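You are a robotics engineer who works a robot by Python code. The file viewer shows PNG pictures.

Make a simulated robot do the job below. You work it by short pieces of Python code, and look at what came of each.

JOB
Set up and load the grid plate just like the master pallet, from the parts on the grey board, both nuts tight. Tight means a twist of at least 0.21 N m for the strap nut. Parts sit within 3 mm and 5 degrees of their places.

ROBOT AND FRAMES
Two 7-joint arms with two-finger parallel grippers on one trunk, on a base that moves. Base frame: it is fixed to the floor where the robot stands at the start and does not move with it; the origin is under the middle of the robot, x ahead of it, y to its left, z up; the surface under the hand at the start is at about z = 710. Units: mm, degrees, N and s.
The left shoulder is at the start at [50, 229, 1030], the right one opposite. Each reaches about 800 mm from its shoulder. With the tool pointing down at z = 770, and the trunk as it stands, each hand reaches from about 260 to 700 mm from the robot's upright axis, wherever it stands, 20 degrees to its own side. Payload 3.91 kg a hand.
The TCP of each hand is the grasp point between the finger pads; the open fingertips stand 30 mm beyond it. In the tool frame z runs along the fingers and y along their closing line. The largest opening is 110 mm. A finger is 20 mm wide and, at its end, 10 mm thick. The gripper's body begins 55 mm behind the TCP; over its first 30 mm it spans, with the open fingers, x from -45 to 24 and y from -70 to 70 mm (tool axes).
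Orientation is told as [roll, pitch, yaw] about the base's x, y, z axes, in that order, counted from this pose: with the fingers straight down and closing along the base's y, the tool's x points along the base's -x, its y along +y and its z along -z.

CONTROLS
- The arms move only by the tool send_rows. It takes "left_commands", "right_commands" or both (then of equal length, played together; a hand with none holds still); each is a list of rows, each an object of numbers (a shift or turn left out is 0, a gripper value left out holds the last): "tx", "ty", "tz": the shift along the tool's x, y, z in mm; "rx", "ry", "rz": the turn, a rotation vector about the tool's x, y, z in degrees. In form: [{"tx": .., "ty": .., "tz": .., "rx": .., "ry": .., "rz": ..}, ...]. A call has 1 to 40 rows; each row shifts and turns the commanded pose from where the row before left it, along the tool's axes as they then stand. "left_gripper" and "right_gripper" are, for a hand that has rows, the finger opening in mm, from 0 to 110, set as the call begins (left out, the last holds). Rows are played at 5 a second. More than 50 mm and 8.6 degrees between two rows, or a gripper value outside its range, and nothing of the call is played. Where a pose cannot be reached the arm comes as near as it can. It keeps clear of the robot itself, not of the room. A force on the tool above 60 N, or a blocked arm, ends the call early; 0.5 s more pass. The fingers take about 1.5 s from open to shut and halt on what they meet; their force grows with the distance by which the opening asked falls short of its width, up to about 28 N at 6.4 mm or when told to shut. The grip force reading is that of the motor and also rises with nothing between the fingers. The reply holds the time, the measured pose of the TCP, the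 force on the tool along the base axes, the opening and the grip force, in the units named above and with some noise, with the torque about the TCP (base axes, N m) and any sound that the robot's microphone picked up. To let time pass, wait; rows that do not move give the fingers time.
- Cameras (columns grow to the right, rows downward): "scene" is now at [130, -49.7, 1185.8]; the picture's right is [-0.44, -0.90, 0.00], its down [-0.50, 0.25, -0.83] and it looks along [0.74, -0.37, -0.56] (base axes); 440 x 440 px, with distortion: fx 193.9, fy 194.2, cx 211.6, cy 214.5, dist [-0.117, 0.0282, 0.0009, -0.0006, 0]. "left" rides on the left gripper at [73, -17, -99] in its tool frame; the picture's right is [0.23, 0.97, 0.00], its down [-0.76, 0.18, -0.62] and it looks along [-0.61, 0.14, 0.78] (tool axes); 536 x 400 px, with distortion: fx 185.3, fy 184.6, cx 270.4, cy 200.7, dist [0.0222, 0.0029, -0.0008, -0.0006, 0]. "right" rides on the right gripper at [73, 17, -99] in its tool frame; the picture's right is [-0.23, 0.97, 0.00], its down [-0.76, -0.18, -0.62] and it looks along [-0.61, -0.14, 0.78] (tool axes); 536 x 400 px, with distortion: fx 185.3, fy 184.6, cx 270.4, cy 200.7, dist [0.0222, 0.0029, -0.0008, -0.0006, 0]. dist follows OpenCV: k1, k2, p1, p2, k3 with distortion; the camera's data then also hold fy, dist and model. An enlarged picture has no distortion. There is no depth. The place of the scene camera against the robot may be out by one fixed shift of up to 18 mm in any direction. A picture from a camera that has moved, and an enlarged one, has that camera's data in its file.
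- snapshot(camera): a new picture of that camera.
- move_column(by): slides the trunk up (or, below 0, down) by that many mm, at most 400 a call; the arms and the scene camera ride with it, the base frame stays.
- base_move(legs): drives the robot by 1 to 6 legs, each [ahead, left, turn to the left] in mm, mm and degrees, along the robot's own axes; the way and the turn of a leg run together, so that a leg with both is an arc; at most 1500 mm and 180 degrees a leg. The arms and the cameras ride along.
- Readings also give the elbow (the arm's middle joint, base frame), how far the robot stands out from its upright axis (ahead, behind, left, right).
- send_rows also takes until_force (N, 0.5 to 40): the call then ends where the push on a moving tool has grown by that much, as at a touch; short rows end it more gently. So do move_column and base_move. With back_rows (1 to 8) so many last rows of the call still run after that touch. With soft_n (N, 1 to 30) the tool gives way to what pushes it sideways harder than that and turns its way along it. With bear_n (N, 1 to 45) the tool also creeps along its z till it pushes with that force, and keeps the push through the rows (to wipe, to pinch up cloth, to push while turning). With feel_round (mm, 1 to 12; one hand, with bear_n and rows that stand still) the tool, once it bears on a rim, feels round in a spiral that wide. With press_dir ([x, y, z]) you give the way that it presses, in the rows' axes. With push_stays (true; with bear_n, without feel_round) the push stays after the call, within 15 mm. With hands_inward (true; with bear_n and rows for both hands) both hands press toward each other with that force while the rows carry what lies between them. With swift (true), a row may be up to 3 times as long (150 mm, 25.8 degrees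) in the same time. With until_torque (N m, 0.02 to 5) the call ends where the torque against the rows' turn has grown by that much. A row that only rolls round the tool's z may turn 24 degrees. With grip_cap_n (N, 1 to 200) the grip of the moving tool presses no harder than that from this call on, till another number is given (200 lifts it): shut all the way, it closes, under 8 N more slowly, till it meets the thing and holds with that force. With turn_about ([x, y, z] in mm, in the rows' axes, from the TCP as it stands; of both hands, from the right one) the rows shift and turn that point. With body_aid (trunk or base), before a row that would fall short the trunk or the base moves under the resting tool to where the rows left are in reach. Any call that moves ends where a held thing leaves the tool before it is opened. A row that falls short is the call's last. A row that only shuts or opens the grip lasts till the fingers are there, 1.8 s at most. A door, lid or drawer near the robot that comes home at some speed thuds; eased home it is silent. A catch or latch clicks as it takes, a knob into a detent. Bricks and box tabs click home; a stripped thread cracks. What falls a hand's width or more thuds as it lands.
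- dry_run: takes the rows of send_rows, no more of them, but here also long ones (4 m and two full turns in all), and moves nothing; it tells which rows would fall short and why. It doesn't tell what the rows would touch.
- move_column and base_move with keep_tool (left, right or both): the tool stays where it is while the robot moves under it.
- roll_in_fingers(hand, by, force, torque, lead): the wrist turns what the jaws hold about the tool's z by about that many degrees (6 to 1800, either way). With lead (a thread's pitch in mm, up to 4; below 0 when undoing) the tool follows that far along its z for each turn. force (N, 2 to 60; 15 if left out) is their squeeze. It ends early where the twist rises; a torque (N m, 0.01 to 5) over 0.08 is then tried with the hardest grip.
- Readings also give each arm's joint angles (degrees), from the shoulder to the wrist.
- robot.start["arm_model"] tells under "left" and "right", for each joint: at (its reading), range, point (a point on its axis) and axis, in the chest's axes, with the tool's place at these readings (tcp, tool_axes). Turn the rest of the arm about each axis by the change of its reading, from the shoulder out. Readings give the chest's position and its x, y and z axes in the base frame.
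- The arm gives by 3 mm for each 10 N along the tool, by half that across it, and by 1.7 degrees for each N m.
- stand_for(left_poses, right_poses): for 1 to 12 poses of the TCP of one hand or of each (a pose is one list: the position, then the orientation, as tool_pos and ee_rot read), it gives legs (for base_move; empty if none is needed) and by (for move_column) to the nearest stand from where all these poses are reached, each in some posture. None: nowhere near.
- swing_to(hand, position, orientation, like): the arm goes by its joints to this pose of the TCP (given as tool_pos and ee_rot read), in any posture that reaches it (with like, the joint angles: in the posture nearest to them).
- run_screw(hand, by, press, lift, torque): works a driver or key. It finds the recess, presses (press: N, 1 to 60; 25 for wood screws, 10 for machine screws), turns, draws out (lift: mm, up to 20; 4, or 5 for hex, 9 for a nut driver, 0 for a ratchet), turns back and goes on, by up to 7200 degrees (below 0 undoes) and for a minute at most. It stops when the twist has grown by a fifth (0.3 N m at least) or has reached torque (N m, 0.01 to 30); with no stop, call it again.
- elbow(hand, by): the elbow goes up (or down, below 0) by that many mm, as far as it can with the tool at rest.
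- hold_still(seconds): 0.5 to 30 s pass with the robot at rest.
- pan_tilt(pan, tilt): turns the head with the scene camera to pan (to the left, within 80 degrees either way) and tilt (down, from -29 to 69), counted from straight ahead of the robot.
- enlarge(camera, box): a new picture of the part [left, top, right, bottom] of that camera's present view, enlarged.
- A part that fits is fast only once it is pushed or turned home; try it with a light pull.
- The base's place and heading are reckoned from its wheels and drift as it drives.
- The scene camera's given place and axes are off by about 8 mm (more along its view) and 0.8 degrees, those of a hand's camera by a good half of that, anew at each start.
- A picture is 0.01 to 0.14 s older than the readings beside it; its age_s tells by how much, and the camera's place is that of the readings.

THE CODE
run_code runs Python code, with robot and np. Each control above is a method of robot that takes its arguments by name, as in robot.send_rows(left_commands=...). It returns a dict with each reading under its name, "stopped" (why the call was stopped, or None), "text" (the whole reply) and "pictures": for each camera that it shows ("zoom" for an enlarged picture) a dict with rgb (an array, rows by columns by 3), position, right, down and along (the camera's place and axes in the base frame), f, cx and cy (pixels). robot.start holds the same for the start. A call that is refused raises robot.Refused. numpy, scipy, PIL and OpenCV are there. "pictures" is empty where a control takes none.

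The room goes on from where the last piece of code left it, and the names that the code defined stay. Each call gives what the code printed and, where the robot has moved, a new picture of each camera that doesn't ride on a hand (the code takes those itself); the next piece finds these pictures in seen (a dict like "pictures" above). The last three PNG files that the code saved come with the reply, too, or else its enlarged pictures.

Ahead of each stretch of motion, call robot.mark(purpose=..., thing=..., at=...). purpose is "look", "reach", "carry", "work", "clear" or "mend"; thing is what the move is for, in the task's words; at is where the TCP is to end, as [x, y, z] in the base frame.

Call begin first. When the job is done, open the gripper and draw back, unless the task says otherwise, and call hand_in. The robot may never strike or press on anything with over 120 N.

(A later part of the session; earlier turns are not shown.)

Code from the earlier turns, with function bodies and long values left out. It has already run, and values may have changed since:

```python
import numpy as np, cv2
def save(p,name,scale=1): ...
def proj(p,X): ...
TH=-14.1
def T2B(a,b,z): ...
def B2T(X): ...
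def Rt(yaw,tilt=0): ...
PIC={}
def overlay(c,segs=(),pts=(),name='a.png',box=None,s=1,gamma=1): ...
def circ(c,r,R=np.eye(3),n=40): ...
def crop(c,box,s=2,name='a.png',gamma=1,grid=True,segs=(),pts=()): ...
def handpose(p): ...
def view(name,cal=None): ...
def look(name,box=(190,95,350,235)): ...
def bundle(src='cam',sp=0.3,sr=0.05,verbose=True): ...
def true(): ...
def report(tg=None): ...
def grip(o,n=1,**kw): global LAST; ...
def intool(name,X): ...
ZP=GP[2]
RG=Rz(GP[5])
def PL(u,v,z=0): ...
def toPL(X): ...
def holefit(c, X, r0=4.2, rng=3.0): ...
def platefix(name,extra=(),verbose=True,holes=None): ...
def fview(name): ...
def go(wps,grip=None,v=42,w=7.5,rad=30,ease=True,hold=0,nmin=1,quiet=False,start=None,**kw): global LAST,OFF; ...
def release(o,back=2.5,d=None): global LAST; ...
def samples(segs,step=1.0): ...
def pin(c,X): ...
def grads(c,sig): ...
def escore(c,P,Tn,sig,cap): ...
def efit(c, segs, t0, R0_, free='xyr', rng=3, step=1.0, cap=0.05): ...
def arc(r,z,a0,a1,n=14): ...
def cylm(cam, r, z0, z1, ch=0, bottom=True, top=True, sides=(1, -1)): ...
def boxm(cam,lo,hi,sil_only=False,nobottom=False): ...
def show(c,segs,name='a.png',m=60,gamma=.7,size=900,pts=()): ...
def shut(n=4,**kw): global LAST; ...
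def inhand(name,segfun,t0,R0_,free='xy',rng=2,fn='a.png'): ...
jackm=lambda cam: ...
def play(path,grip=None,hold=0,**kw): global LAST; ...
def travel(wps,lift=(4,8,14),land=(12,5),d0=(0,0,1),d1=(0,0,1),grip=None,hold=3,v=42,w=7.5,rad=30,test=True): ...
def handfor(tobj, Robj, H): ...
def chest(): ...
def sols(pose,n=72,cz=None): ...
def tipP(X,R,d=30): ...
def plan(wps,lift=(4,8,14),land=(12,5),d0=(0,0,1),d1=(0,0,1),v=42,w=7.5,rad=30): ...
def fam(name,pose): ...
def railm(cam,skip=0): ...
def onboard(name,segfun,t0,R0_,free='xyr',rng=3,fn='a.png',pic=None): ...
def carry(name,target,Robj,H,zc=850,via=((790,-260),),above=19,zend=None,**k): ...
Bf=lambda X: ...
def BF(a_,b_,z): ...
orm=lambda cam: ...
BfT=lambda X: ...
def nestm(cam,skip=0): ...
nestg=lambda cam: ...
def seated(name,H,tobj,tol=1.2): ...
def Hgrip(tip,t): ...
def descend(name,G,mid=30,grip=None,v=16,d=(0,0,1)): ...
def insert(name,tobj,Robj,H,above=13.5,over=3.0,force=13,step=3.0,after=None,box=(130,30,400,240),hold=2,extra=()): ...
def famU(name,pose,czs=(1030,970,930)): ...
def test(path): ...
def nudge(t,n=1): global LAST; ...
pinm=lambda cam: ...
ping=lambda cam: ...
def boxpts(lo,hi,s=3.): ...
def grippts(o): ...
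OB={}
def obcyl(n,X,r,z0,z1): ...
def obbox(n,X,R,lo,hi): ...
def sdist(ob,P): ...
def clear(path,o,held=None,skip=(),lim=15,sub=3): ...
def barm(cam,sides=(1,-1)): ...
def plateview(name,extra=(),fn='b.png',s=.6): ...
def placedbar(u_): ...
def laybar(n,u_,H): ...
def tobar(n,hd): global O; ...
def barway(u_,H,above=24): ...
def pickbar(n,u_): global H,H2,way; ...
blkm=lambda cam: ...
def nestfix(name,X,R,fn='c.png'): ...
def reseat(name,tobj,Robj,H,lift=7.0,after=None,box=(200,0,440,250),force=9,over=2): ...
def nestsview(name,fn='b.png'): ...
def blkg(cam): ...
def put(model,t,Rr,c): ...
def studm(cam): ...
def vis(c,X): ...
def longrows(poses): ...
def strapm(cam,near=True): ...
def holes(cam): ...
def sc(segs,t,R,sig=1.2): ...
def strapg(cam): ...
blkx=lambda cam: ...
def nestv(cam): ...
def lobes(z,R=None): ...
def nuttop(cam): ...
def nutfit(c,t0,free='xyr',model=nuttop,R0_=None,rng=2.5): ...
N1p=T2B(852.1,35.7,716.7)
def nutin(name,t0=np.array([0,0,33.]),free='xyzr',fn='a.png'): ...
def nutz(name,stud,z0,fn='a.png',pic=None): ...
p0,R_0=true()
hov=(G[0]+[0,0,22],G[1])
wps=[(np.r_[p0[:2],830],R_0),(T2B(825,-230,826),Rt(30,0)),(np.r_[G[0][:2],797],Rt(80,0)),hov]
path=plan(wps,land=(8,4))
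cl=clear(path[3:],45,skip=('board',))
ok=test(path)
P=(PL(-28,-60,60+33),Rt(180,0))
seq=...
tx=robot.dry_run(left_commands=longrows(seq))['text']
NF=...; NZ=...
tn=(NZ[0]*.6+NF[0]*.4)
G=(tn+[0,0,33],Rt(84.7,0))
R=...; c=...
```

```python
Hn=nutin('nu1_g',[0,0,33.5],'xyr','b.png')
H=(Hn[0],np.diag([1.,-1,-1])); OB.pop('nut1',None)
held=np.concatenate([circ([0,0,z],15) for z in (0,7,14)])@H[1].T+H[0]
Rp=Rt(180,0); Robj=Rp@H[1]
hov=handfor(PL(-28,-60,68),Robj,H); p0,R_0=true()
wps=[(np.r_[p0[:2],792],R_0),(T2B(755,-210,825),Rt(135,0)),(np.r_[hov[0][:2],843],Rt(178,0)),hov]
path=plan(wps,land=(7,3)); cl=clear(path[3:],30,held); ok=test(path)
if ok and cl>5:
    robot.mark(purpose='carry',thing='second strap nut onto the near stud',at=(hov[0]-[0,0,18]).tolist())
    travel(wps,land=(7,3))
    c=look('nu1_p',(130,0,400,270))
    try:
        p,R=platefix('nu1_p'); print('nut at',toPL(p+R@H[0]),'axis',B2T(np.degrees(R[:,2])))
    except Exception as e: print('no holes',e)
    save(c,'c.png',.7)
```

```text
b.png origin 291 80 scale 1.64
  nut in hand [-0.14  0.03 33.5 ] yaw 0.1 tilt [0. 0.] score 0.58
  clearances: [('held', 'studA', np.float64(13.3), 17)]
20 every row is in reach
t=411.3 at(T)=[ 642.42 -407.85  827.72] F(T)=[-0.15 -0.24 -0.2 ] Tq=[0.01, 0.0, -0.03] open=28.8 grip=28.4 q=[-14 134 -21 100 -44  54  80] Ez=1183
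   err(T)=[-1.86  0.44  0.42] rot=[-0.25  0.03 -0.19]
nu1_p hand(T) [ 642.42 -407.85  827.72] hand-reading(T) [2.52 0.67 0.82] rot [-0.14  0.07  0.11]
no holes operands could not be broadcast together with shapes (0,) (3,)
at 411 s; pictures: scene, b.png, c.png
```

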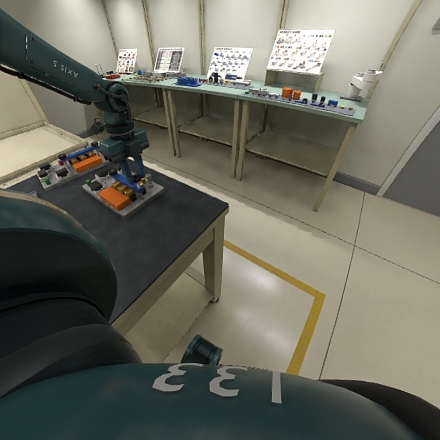

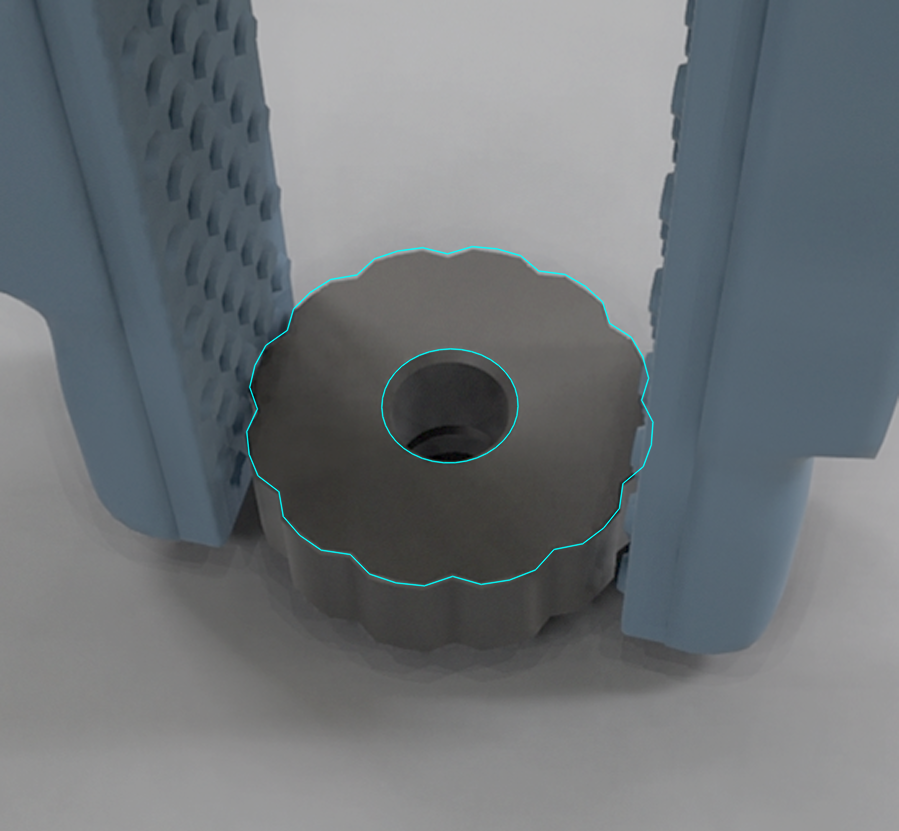

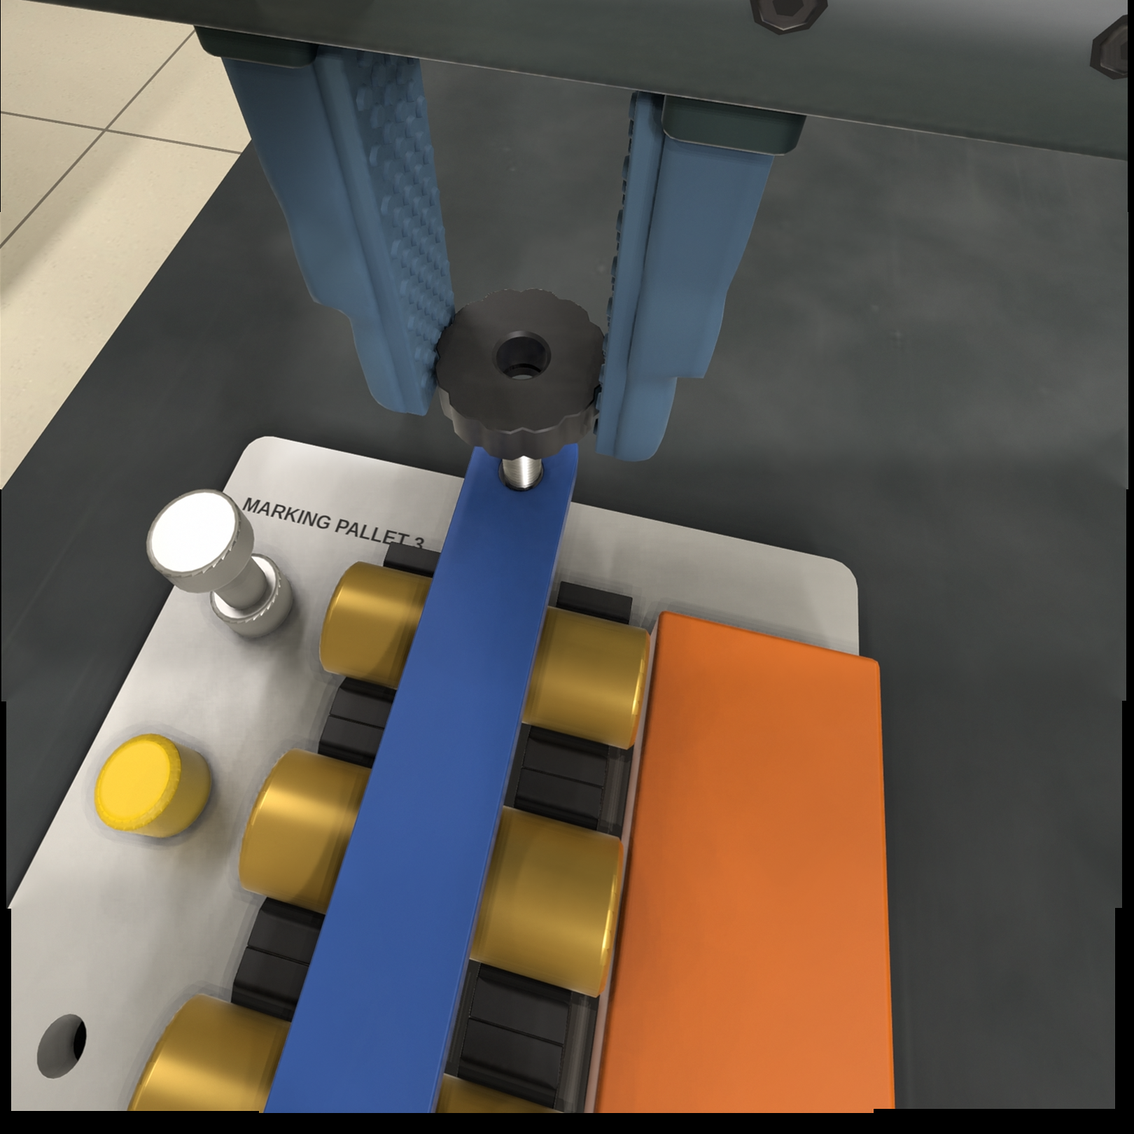

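```python
def seg_off(c,A,B,nrm_,rng=2.5):
    # offset (along nrm_, plate frame) at which this segment fits best
    best=[]
    for o in np.arange(-rng,rng+.01,.05):
        d=np.array(nrm_)*o; P,T=samples([[PL(*(np.array(A)+d)),PL(*(np.array(B)+d))]],1.0); best.append((escore(c,P,T,1.2,.2),o))
    s,o=max(best); return round(o,2),round(s,2)
LM={'plate_near':([-42,-45,0],[-42,10,0],[1,0,0]),'plate_left':([-30,22,0],[-17,22,0],[0,1,0]),'plate_right':([15,-142,0],[70,-142,0],[0,1,0]),
    'stop_near':([-14,-22,21.2],[-14,16,21.2],[1,0,0]),'stop_out':([-10,19.7,21.2],[80,19.7,21.2],[0,1,0])}
for n in ('st_p','st_q','st_r','nu2_p','nu2_q','bar3_p','bar3_p2'):
    c=fview(n); print(n,{k:seg_off(c,*v) for k,v in LM.items()})
c=view('nu1_p'); print('now',{k:seg_off(c,*v,rng=4) for k,v in LM.items()}); print(holefit(c,PL(80,-120),rng=4))
S=[[PL(*v[0]),PL(*v[1])] for v in LM.values()]+[circ(PL(80,-120),4.2),circ(PL(-28,-60,44.6),4.6)]+put(studm,PL(-28,-60,0),RG,c)
_=overlay(c,S,(),'a.png',None,.75)
```

```text
st_p {'plate_near': (np.float64(-0.1), np.float64(0.45)), 'plate_left': (np.float64(-0.0), np.float64(0.32)), 'plate_right': (np.float64(-0.05), np.float64(0.71)), 'stop_near': (np.float64(0.55), np.float64(0.46)), 'stop_out': (np.float64(-0.3), np.float64(0.56))}
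st_q {'plate_near': (np.float64(0.1), np.float64(0.42)), 'plate_left': (np.float64(-0.05), np.float64(0.31)), 'plate_right': (np.float64(-0.05), np.float64(0.71)), 'stop_near': (np.float64(0.7), np.float64(0.46)), 'stop_out': (np.float64(-0.3), np.float64(0.56))}
st_r {'plate_near': (np.float64(0.3), np.float64(0.46)), 'plate_left': (np.float64(-0.2), np.float64(0.21)), 'plate_right': (np.float64(-0.0), np.float64(0.69)), 'stop_near': (np.float64(0.85), np.float64(0.46)), 'stop_out': (np.float64(-0.45), np.float64(0.55))}
nu2_p {'plate_near': (np.float64(-0.1), np.float64(0.2)), 'plate_left': (np.float64(-2.5), np.float64(0.01)), 'plate_right': (np.float64(-0.05), np.float64(0.26)), 'stop_near': (np.float64(0.55), np.float64(0.35)), 'stop_out': (np.float64(-0.2), np.float64(0.58))}
nu2_q {'plate_near': (np.float64(-0.0), np.float64(0.13)), 'plate_left': (np.float64(2.3), np.float64(0.01)), 'plate_right': (np.float64(-0.0), np.float64(0.23)), 'stop_near': (np.float64(0.55), np.float64(0.28)), 'stop_out': (np.float64(-0.3), np.float64(0.57))}
bar3_p {'plate_near': (np.float64(-0.25), np.float64(0.41)), 'plate_left': (np.float64(2.5), np.float64(0.0)), 'plate_right': (np.float64(-0.1), np.float64(0.68)), 'stop_near': (np.float64(0.55), np.float64(0.12)), 'stop_out': (np.float64(2.5), np.float64(0.0))}
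bar3_p2 {'plate_near': (np.float64(0.25), np.float64(0.32)), 'plate_left': (np.float64(2.5), np.float64(0.0)), 'plate_right': (np.float64(-0.05), np.float64(0.67)), 'stop_near': (np.float64(0.9), np.float64(0.04)), 'stop_out': (np.float64(2.5), np.float64(0.0))}
now {'plate_near': (np.float64(1.0), np.float64(0.67)), 'plate_left': (np.float64(-0.25), np.float64(0.55)), 'plate_right': (np.float64(0.85), np.float64(0.64)), 'stop_near': (np.float64(1.5), np.float64(0.48)), 'stop_out': (np.float64(-0.5), np.float64(0.38))}
None
at 411 s; pictures: a.png
```

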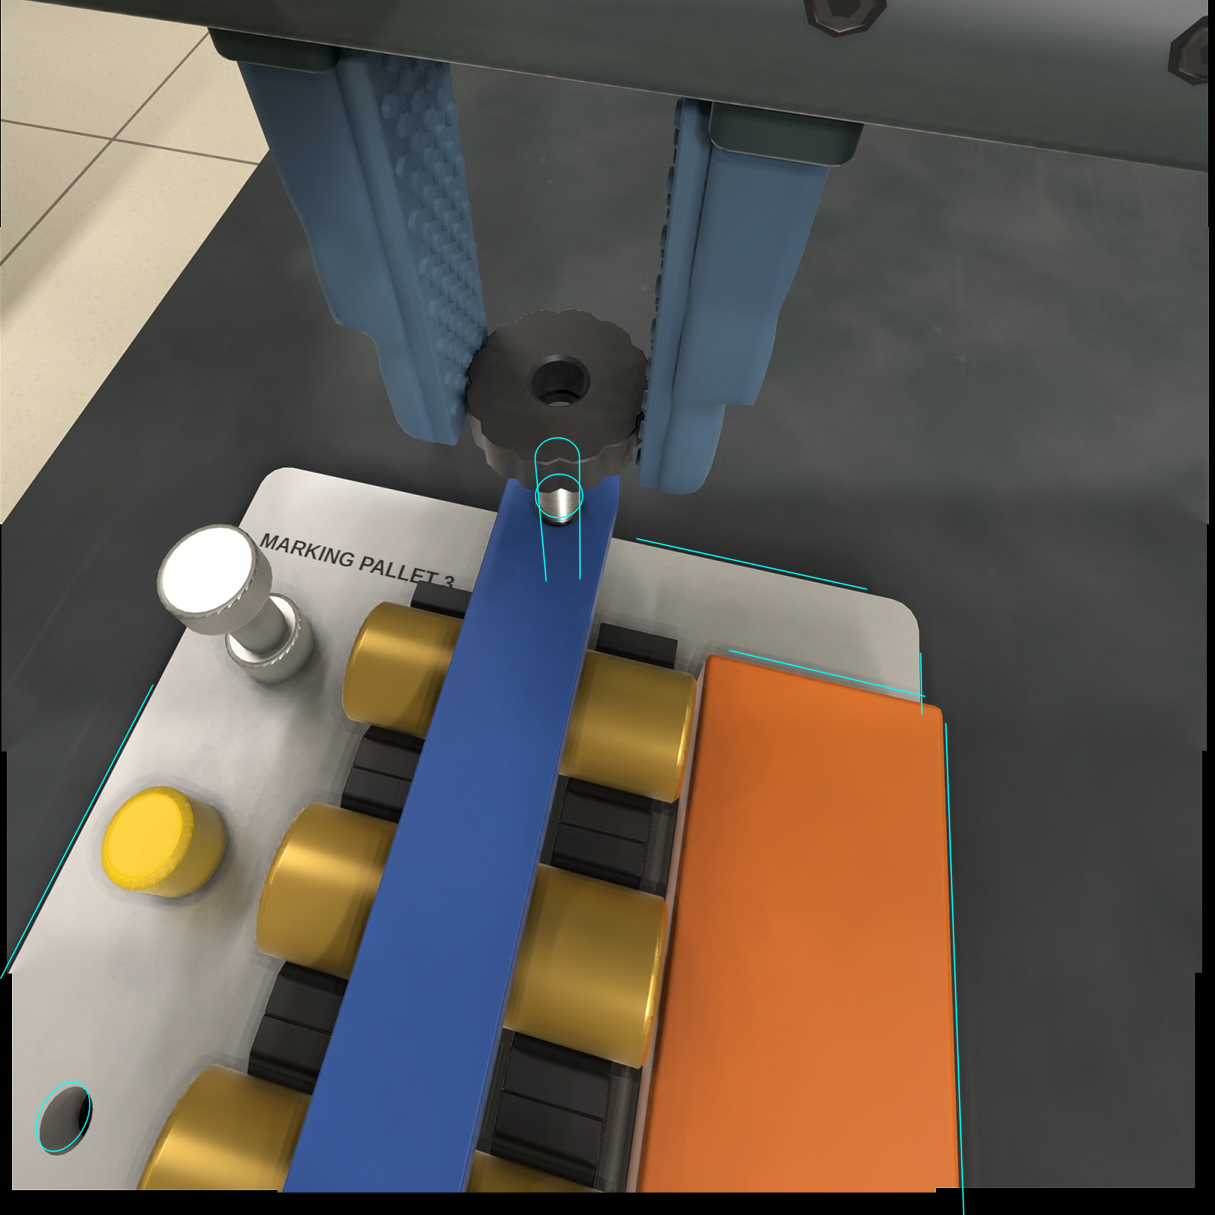

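```python
EDG=[[[-42,-45,0],[-42,10,0]],[[-42,-132,0],[-42,-80,0]],[[-31,21.95,0],[-19,21.95,0]],[[15,-142.05,0],[60,-142.05,0]],[[-13.4,-22,21.2],[-13.4,16,21.2]],[[-10,19.4,21.2],[70,19.4,21.2]],circ([80,-120,0],4.16)]
def edgefix(name,segs=EDG,fn='a.png'):
    c=view(name); th_,Rh=handpose(PIC[name]); O=PL(0,0,0)
    t,R,S=efit(c,segs,O,RG,'xyzr',1.5,cap=.15)
    D=RG@R.T; p=O+D@(th_-t); PIC[name]['fix']=(p,D@Rh)
    if fn: overlay(c,S,(),fn,None,.7)
    print(' edgefix',name,'hand(PL)',toPL(p)); return p,D@Rh
p,R=edgefix('nu1_p'); print('nut at',toPL(p+R@H[0]),'axis',B2T(np.degrees(R[:,2])))
c=fview('nu1_p'); S=[circ(PL(-28,-60,44.6),4.6)]+put(studm,PL(-28,-60,0),RG,c)
uv=proj(c,PL(-28,-60,48))[0]; _=crop(c,(uv[0]-120,uv[1]-120,uv[0]+120,uv[1]+120),4,'b.png',gamma=.7,segs=S)
```

```text
efit {'x': 0.82, 'y': -0.14, 'z': -0.33, 'r': 0.07} score 0.5
 edgefix nu1_p hand(PL) [-30.6  -59.35 102.24]
nut at [-30.76 -59.53  68.75] axis [ -0.03  -0.25 -57.29]
b.png origin 622 536 scale 4
at 411 s; pictures: a.png, b.png
```

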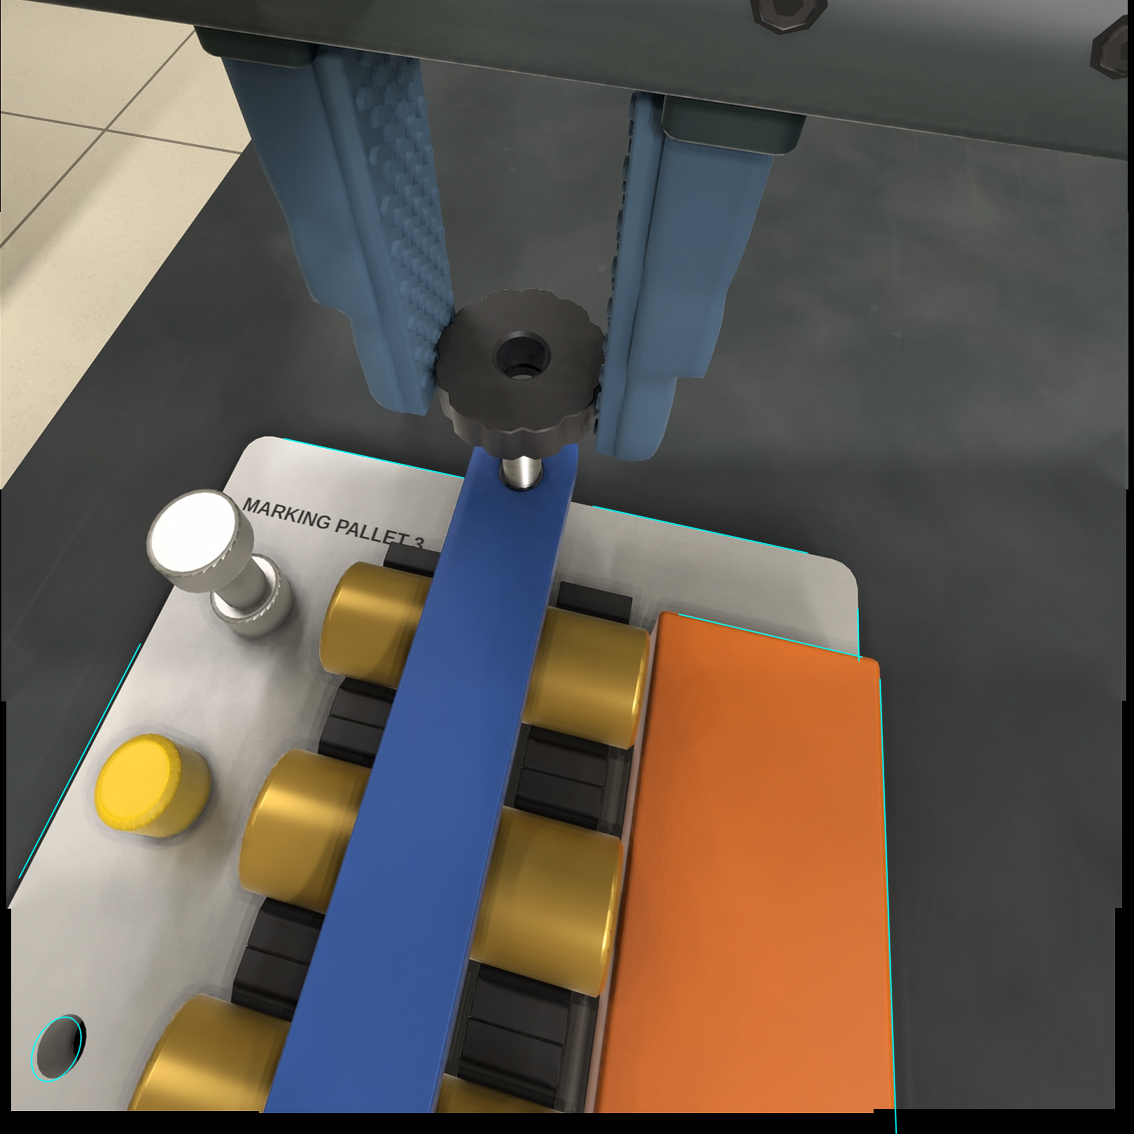

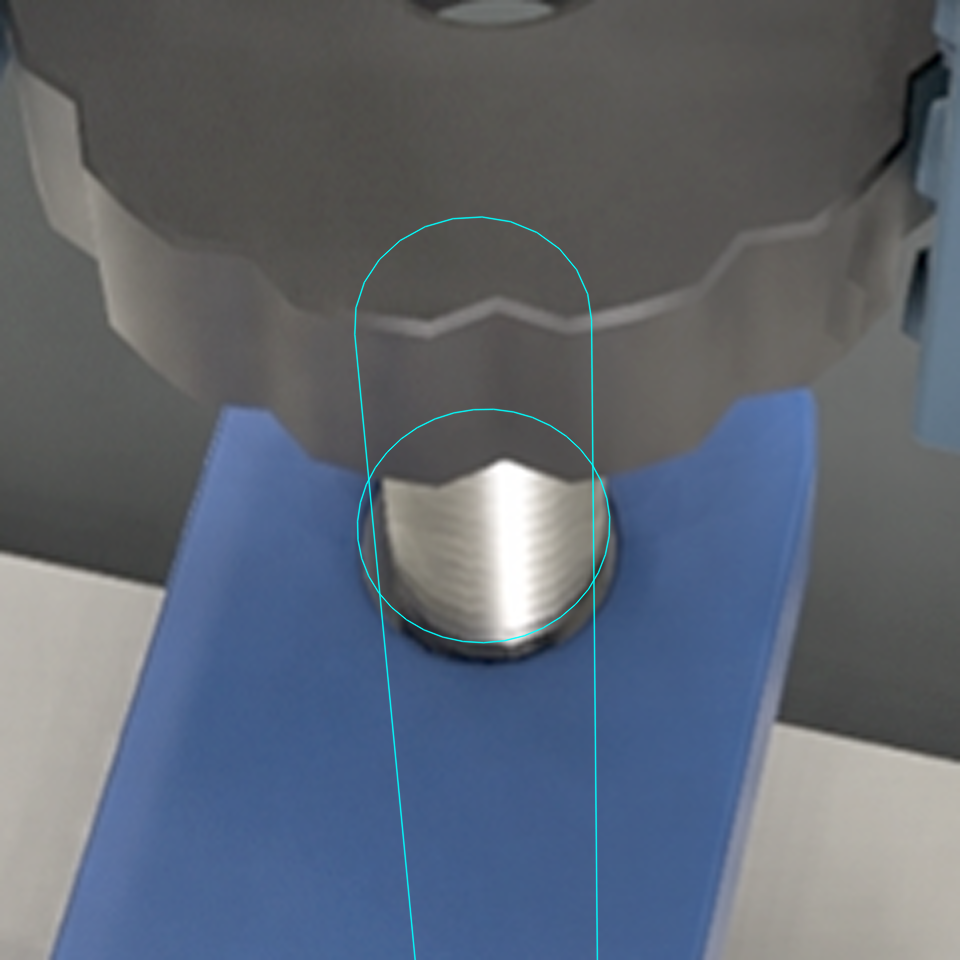

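```python
def edgefix(name,segs=EDG,fn='a.png'):
    import io,contextlib
    c=view(name); th_,Rh=handpose(PIC[name]); O=PL(0,0,0); best=None
    P,T=samples(segs,1.0)
    for dz in (-3,-2,-1,0,1,2):
        with contextlib.redirect_stdout(io.StringIO()):
            t,R,S=efit(c,segs,O+[0,0,dz],RG,'xyzr',2,cap=.15)
        s=escore(c,P@R.T+t,T@R.T,1.2,.15)
        if best is None or s>best[0]: best=(s,t,R,S)
    s,t,R,S=best
    D=RG@R.T; p=O+D@(th_-t); PIC[name]['fix']=(p,D@Rh)
    if fn: overlay(c,S,(),fn,None,.7)
    print(' edgefix',name,'score',round(s,2),'shift',toPL(t),'hand(PL)',toPL(p)); return p,D@Rh
p,R=edgefix('nu1_p'); print('nut at',toPL(p+R@H[0]),'axis',B2T(np.degrees(R[:,2])))
c=fview('nu1_p'); S=[circ(PL(-28,-60,44.6),4.6)]+put(studm,PL(-28,-60,0),RG,c)
uv=proj(c,PL(-28,-60,48))[0]; _=crop(c,(uv[0]-120,uv[1]-120,uv[0]+120,uv[1]+120),4,'b.png',gamma=.7,segs=S)
```

```text
edgefix nu1_p score 0.64 shift [ 0.48  0.19 -1.25] hand(PL) [-30.25 -59.69 103.17]
nut at [-30.41 -59.86  69.67] axis [ -0.03  -0.25 -57.29]
b.png origin 625 537 scale 4
at 411 s; pictures: a.png, b.png
```

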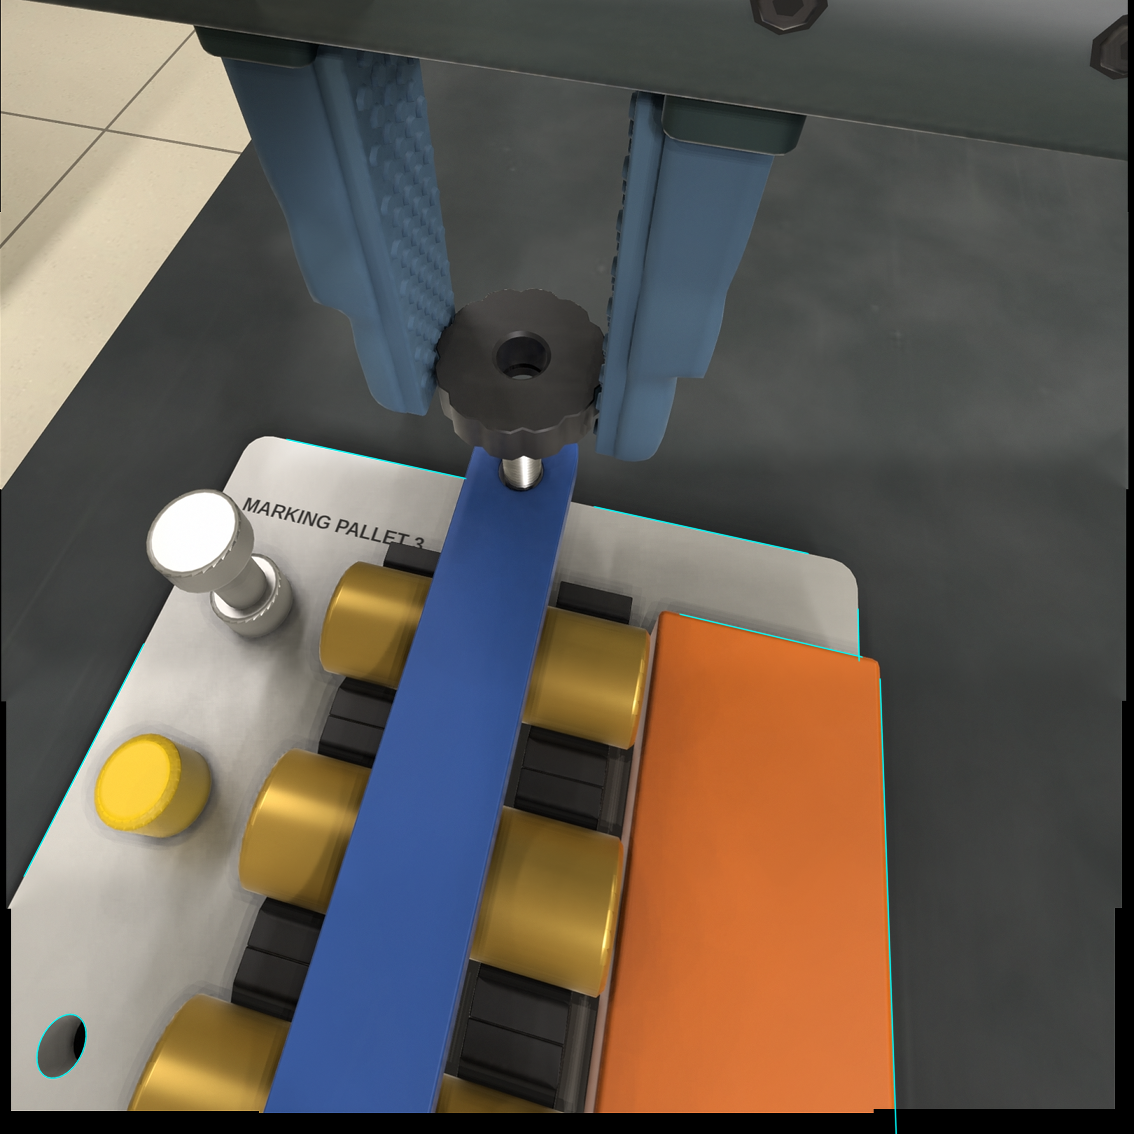

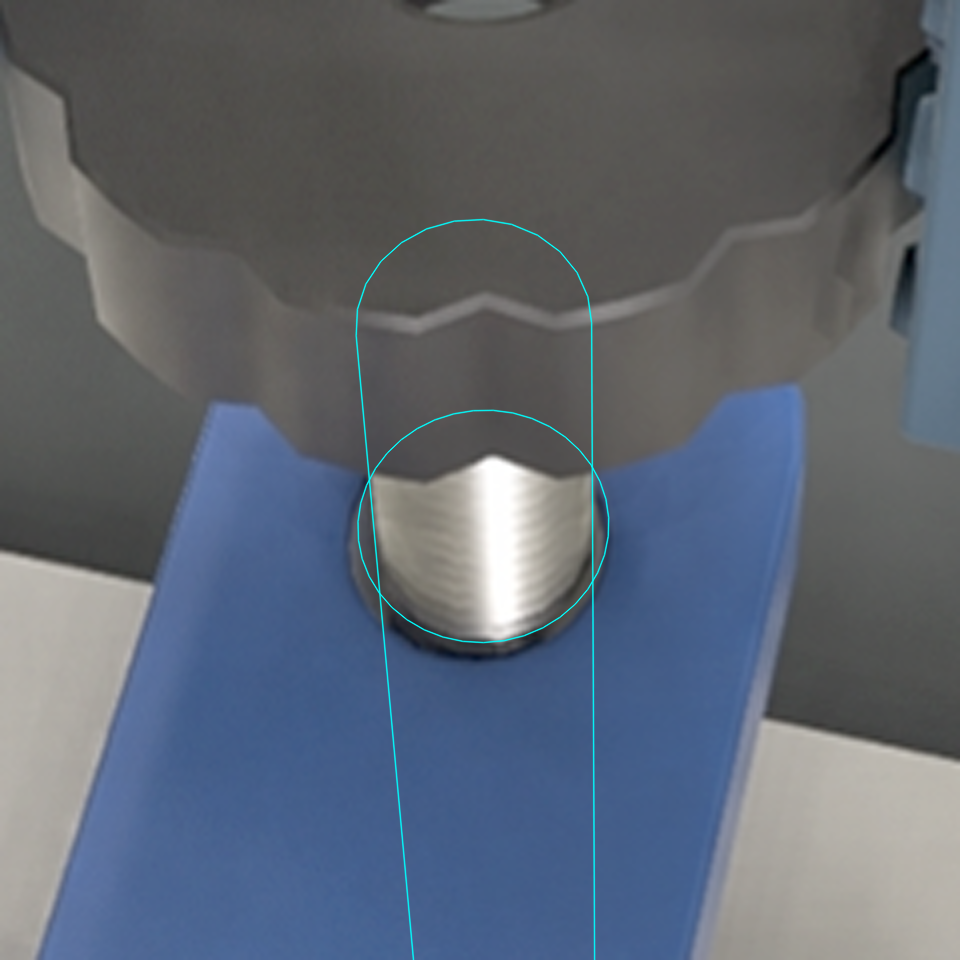

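```python
st=PIC['nu1_p']['fix']
ps=[handfor(PL(-28,-60,z),Robj,H) for z in (66,63.5,61.8,60,58,55.5,53.5,52,51,50,49,48)]
play([st]+ps,hold=2,until_force=3.5); report()
c=look('nu1_q',(130,0,400,270)); p,R=edgefix('nu1_q',EDG[:-1],'b.png')
print('nut at',toPL(p+R@H[0]),'axis',B2T(np.degrees(R[:,2])))
nutz('nu1_q',(-28,-60),49.5)
```

```text
t=414.2 at(T)=[ 643.55 -407.47  807.37] F(T)=[ 0.56 -0.58 -0.9 ] Tq=[0.03, 0.04, -0.02] open=28.8 grip=27.5 q=[-17 133 -20 100 -45  51  81] Ez=1176
   STOPPED: stopped in row 12 (left hand): the force on the tool changed by as much as was asked; the commanded pose now lies on the row's line, as far along as the tool got
   ["stopped in row 12 (left hand): the force on the tool changed by as much as was asked; the commanded pose now lies on the row's line, as far along as the tool got"]
nu1_q hand(T) [ 643.55 -407.47  807.36] hand-reading(T) [-0.26  1.4   0.36] rot [-0.24  0.21  0.07]
 edgefix nu1_q score 0.61 shift [-0.64  0.68 -1.88] hand(PL) [-27.89 -59.86  83.44]
nut at [-28.12 -60.06  49.94] axis [ -0.14  -0.29 -57.3 ]
a.png origin 500 290 scale 1.84
  nut bottom on axis [-27.99 -60.12  50.03] free fit [-28.5  -60.22  49.17] yaw 0.5 stud tip [-27.99 -59.98   0.  ] score 0.54
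at 414 s; pictures: scene, b.png, a.png
```

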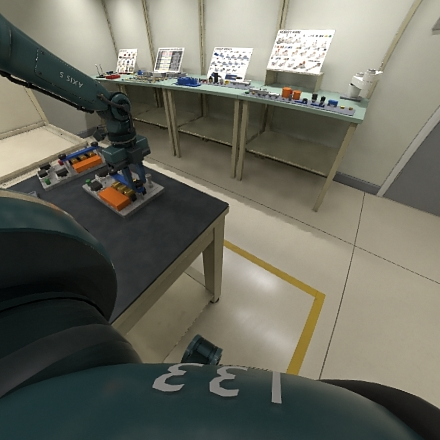

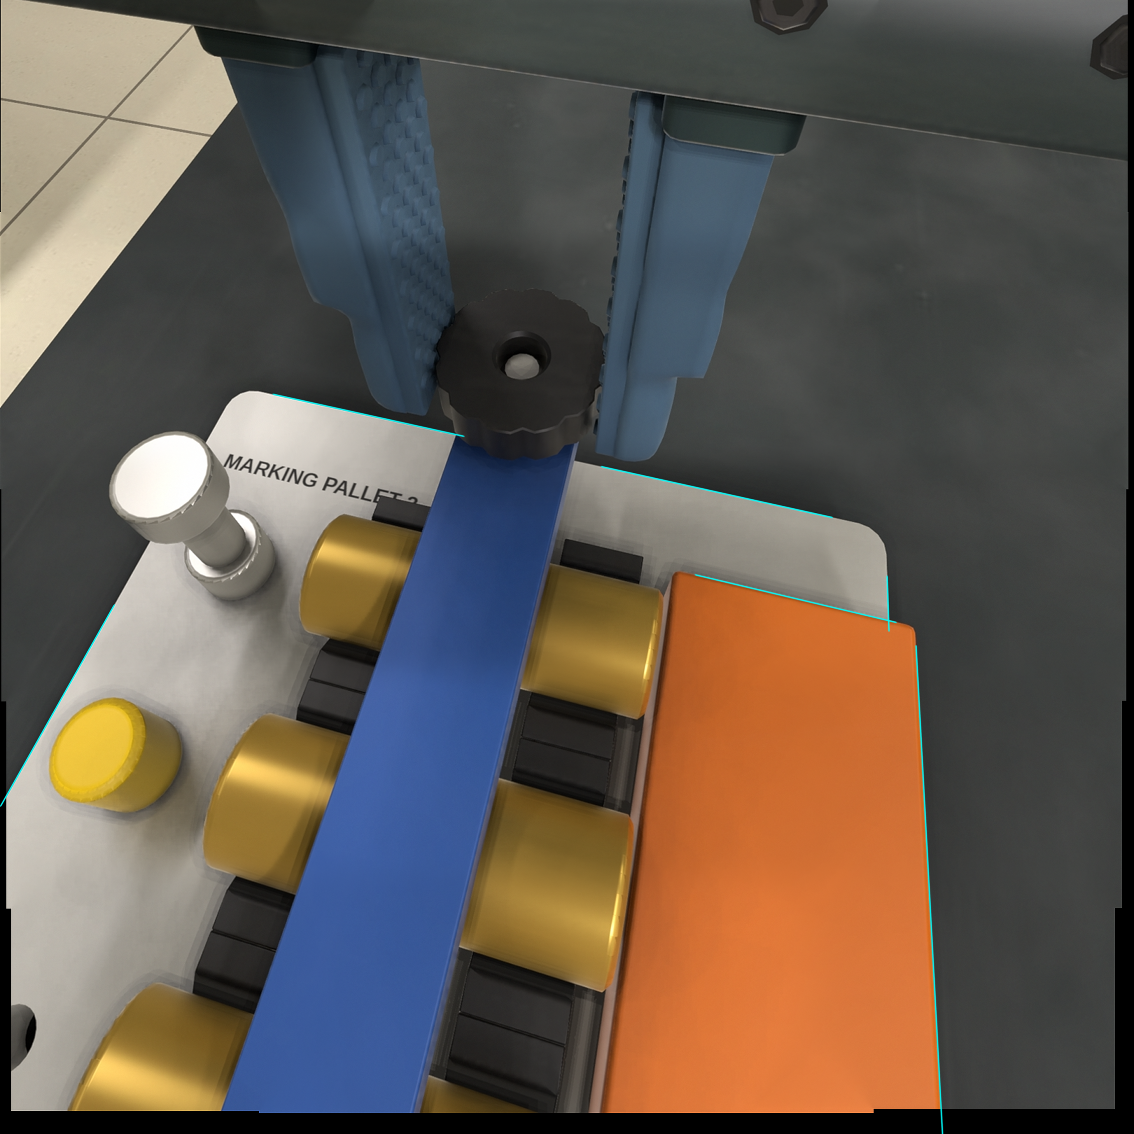

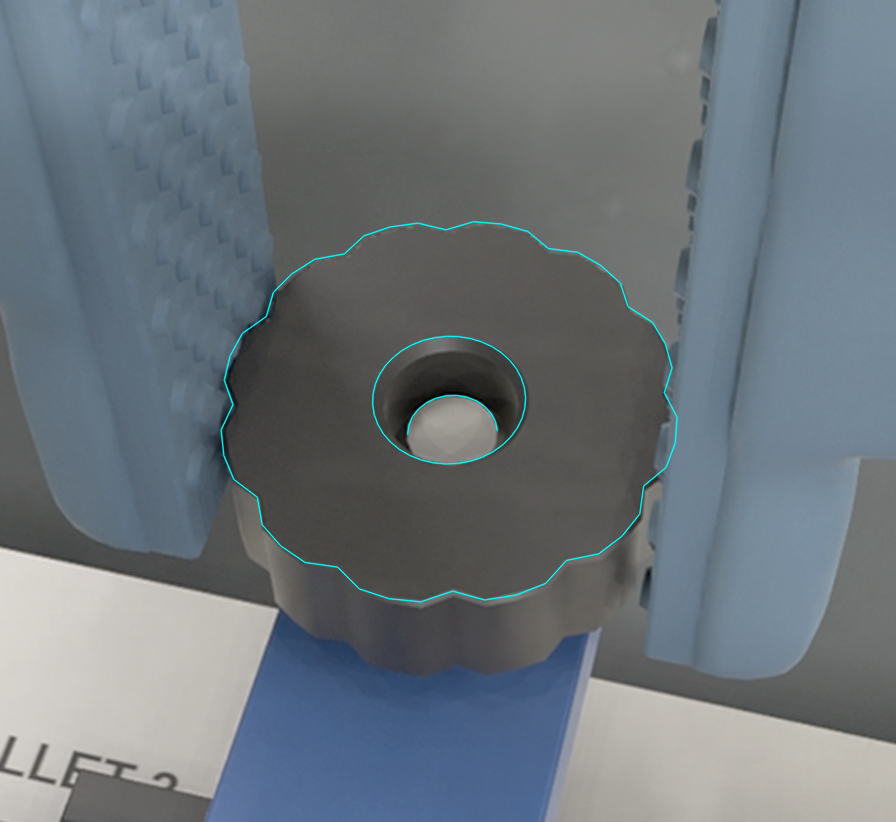

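```python
robot.mark(purpose='work',thing='screw the second strap nut down and tighten it',at=(true()[0]-[0,0,5]).tolist())
LAST=robot.roll_in_fingers(hand='left',by=1800,force=15,lead=1.25,torque=0.32); report(); print({k:v for k,v in LAST.items() if k not in('text','pictures') and not k.startswith('right')})
c=look('nu1_s',(130,0,400,300)); p,R=true(); print('yaw',np.degrees(np.arctan2(-R[1,0],-R[0,0]))-TH)
save(c,'b.png',.7)
```

```text
t=474.3 at(T)=[ 643.69 -408.09  802.54] F(T)=[-0.53  0.48 -0.1 ] Tq=[-0.01, 0.02, -0.05] open=44.9 grip=0.0 q=[   0   98   -5  100  -83   84 -152] Ez=1026
   ['fingers rolled: 1150.0', 'strokes: 7']
{'stopped': None, 'clock': 474.3, 'left_tool_pos': [524.3, -552.7, 802.8], 'left_ee_rot': [0.3, -0.5, -84.6], 'left_force': [-0.4, 0.6, -0.1], 'left_mean force': [0.09, -0.16, -0.01], 'left_wrist_torque': [-0.01, 0.02, -0.05], 'left_opening': 44.9, 'left_finger_force': 0.0, 'left_joint angles': [0.2, 98.1, -5.0, 100.4, -83.4, 83.5, -151.7], 'left_elbow': [622.9, -268.2, 1025.7], 'trunk travel left (down, up)': [-201.0, 302.0], 'robot x, y, heading': [112.9, -76.6, -103.1], 'stands out': [416.0, 295.0, 592.0, 570.0], 'chest position': [114.9, -78.5, 980.5], 'chest axes': [[-0.2274, -0.9738, 0.0], [0.9738, -0.2274, 0.0], [0.0, 0.0, 1.0]], 'head pan, tilt': [35.0, 45.0], 'stops so far': 1, 'fingers rolled': 1150.0, 'strokes': 7}
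nu1_s hand(T) [ 643.69 -408.09  802.53] hand-reading(T) [ 0.54  0.23 -0.27] rot [-0.07 -0.06 -0.01]
yaw -70.50820729178348
at 474 s; pictures: scene, b.png
```

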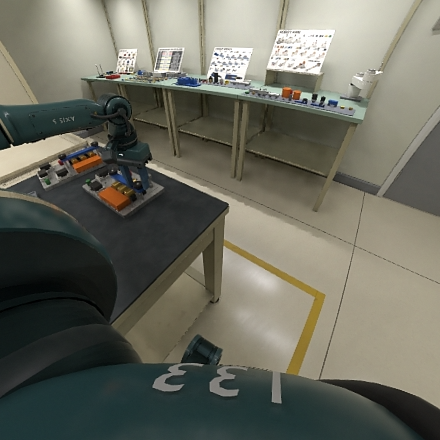

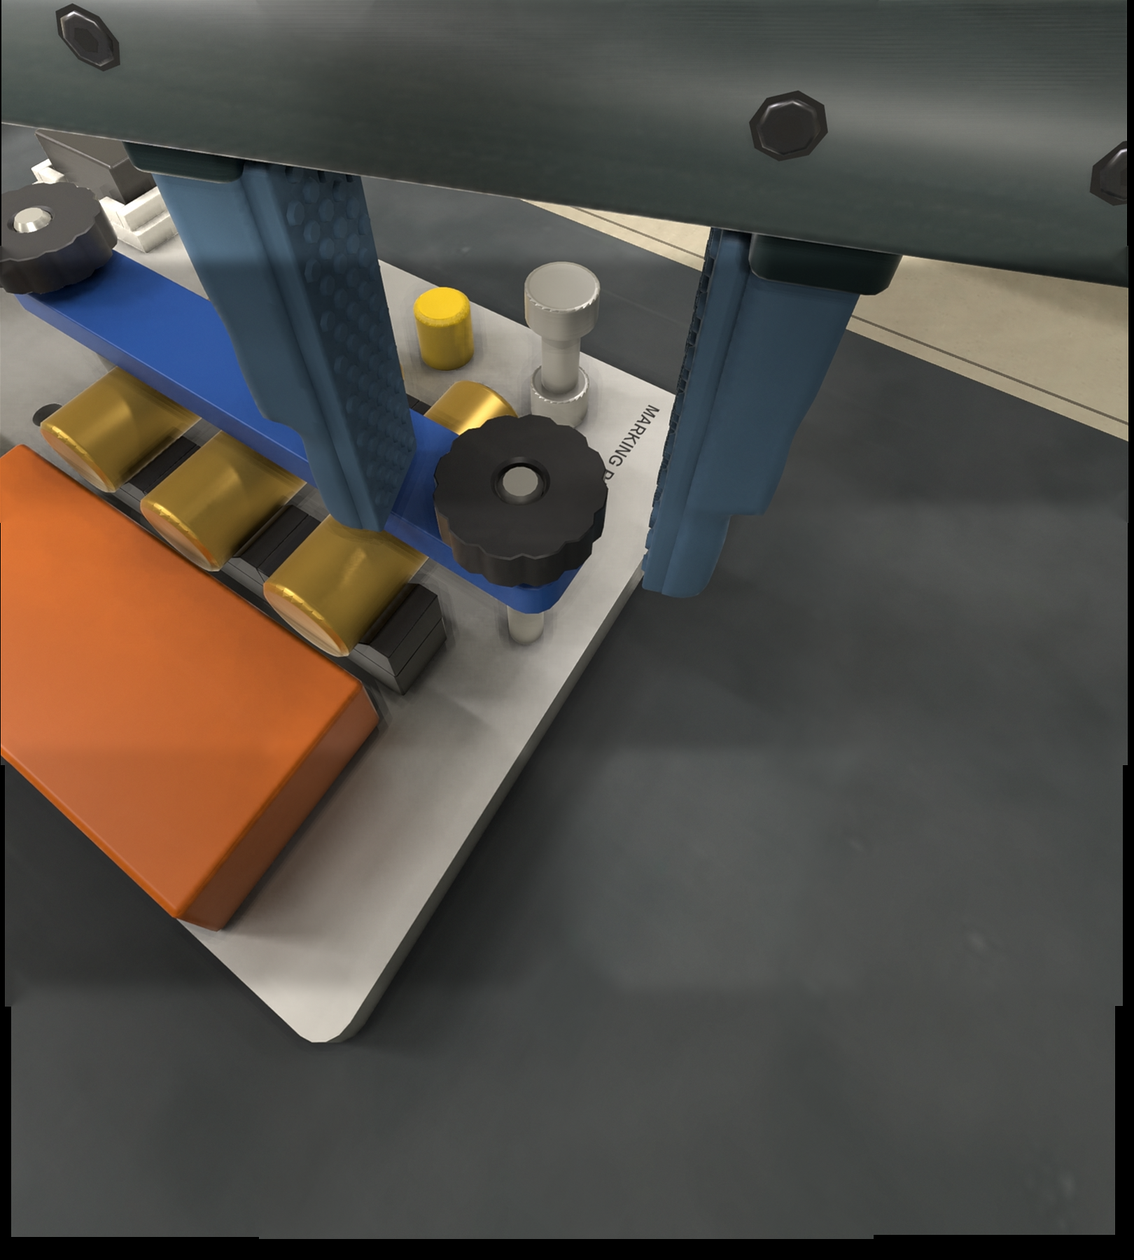

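```python
print(LAST['text'][-120:])
EDG2=[[[-42,-50,0],[-42,10,0]],[[-31,21.95,0],[-21,21.95,0]],[[-30,-142.05,0],[-12,-142.05,0]],[[8,-142.05,0],[28,-142.05,0]],[[-13.4,-22,21.2],[-13.4,16,21.2]],[[-10,19.4,21.2],[18,19.4,21.2]]]
p,R=edgefix('nu1_s',EDG2,'b.png'); z=nutz('nu1_s',(-28,-60),46)
```

```text
[0.9738, -0.2274, 0.0], [0.0, 0.0, 1.0]]
head pan, tilt: [35.0, 45.0]
stops so far: 1
fingers rolled: 1150.0
strokes: 7
 edgefix nu1_s score 0.5 shift [-0.61  0.91 -1.66] hand(PL) [-28.   -60.61  78.39]
a.png origin 498 471 scale 1.84
  nut bottom on axis [-28.03 -60.02  45.83] free fit [-28.14 -59.9   46.07] yaw 19.7 stud tip [-28.   -60.13   0.  ] score 0.65
at 474 s; pictures: b.png, a.png
```

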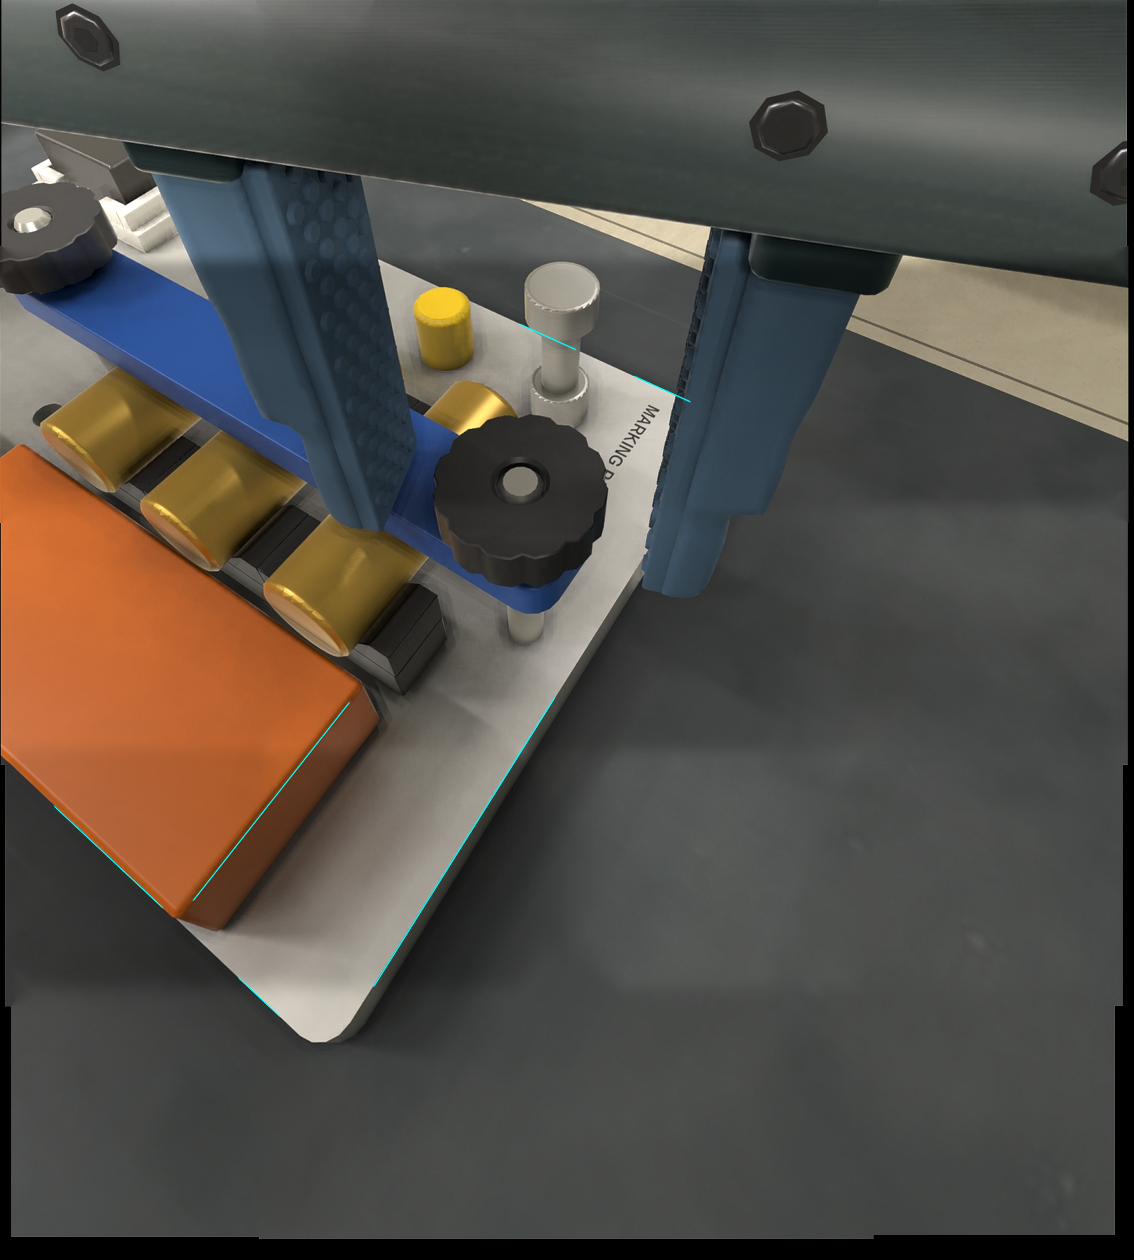

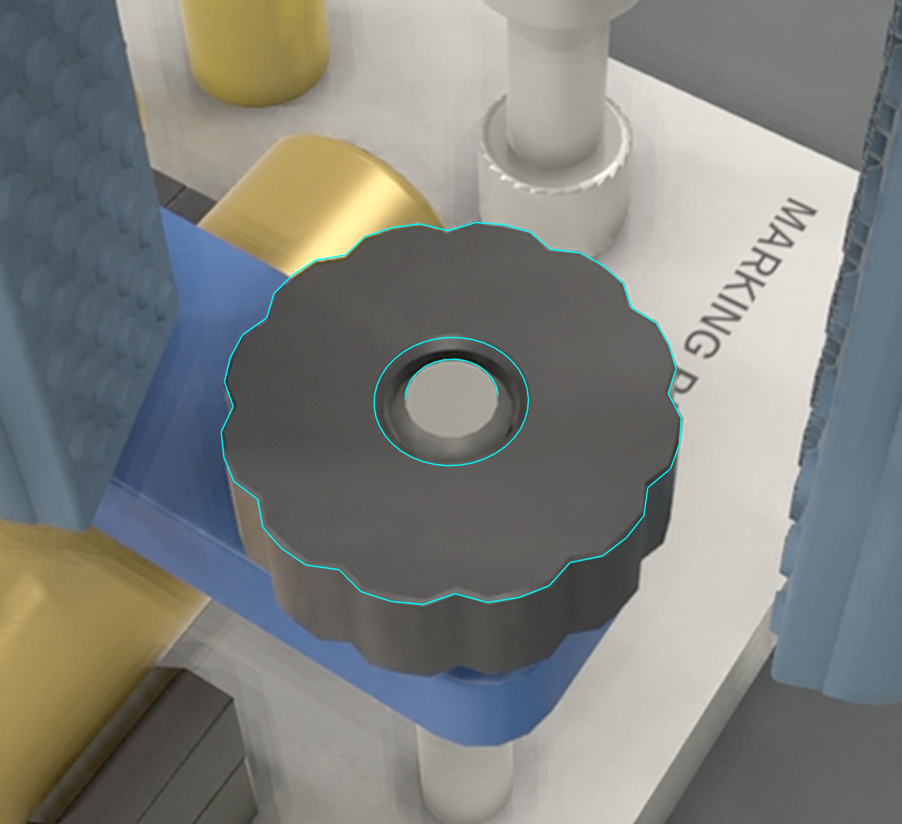

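```python
LAST=robot.roll_in_fingers(hand='left',by=620,force=15,lead=1.25,torque=0.32); report(); print(LAST['text'][-300:])
c=look('nu1_t',(130,0,400,300)); p,R=true(); print('yaw',np.degrees(np.arctan2(-R[1,0],-R[0,0]))-TH)
save(c,'b.png',.7)
```

```text
t=538.1 at(T)=[ 643.45 -407.34  801.6 ] F(T)=[-0.65 -0.27  0.6 ] Tq=[-0.01, 0.01, 0.02] open=45.6 grip=0.1 q=[ -4 102  -5 100 -80  80  23] Ez=1040
   STOPPED: the twist at the wrist rose to the torque asked for
   ['fingers rolled: 542.0', 'strokes: 8', 'stopped: the twist at the wrist rose to the torque asked for']
.1]
stands out: [463.0, 295.0, 591.0, 570.0]
chest position: [114.9, -78.5, 980.5]
chest axes: [[-0.2274, -0.9738, 0.0], [0.9738, -0.2274, 0.0], [0.0, 0.0, 1.0]]
head pan, tilt: [35.0, 45.0]
stops so far: 1
fingers rolled: 542.0
strokes: 8
stopped: the twist at the wrist rose to the torque asked for
nu1_t hand(T) [ 643.45 -407.32  801.61] hand-reading(T) [0.27 1.92 1.11] rot [-0.07  0.16 -0.03]
yaw 105.26797885308724
at 538 s; pictures: scene, b.png
```

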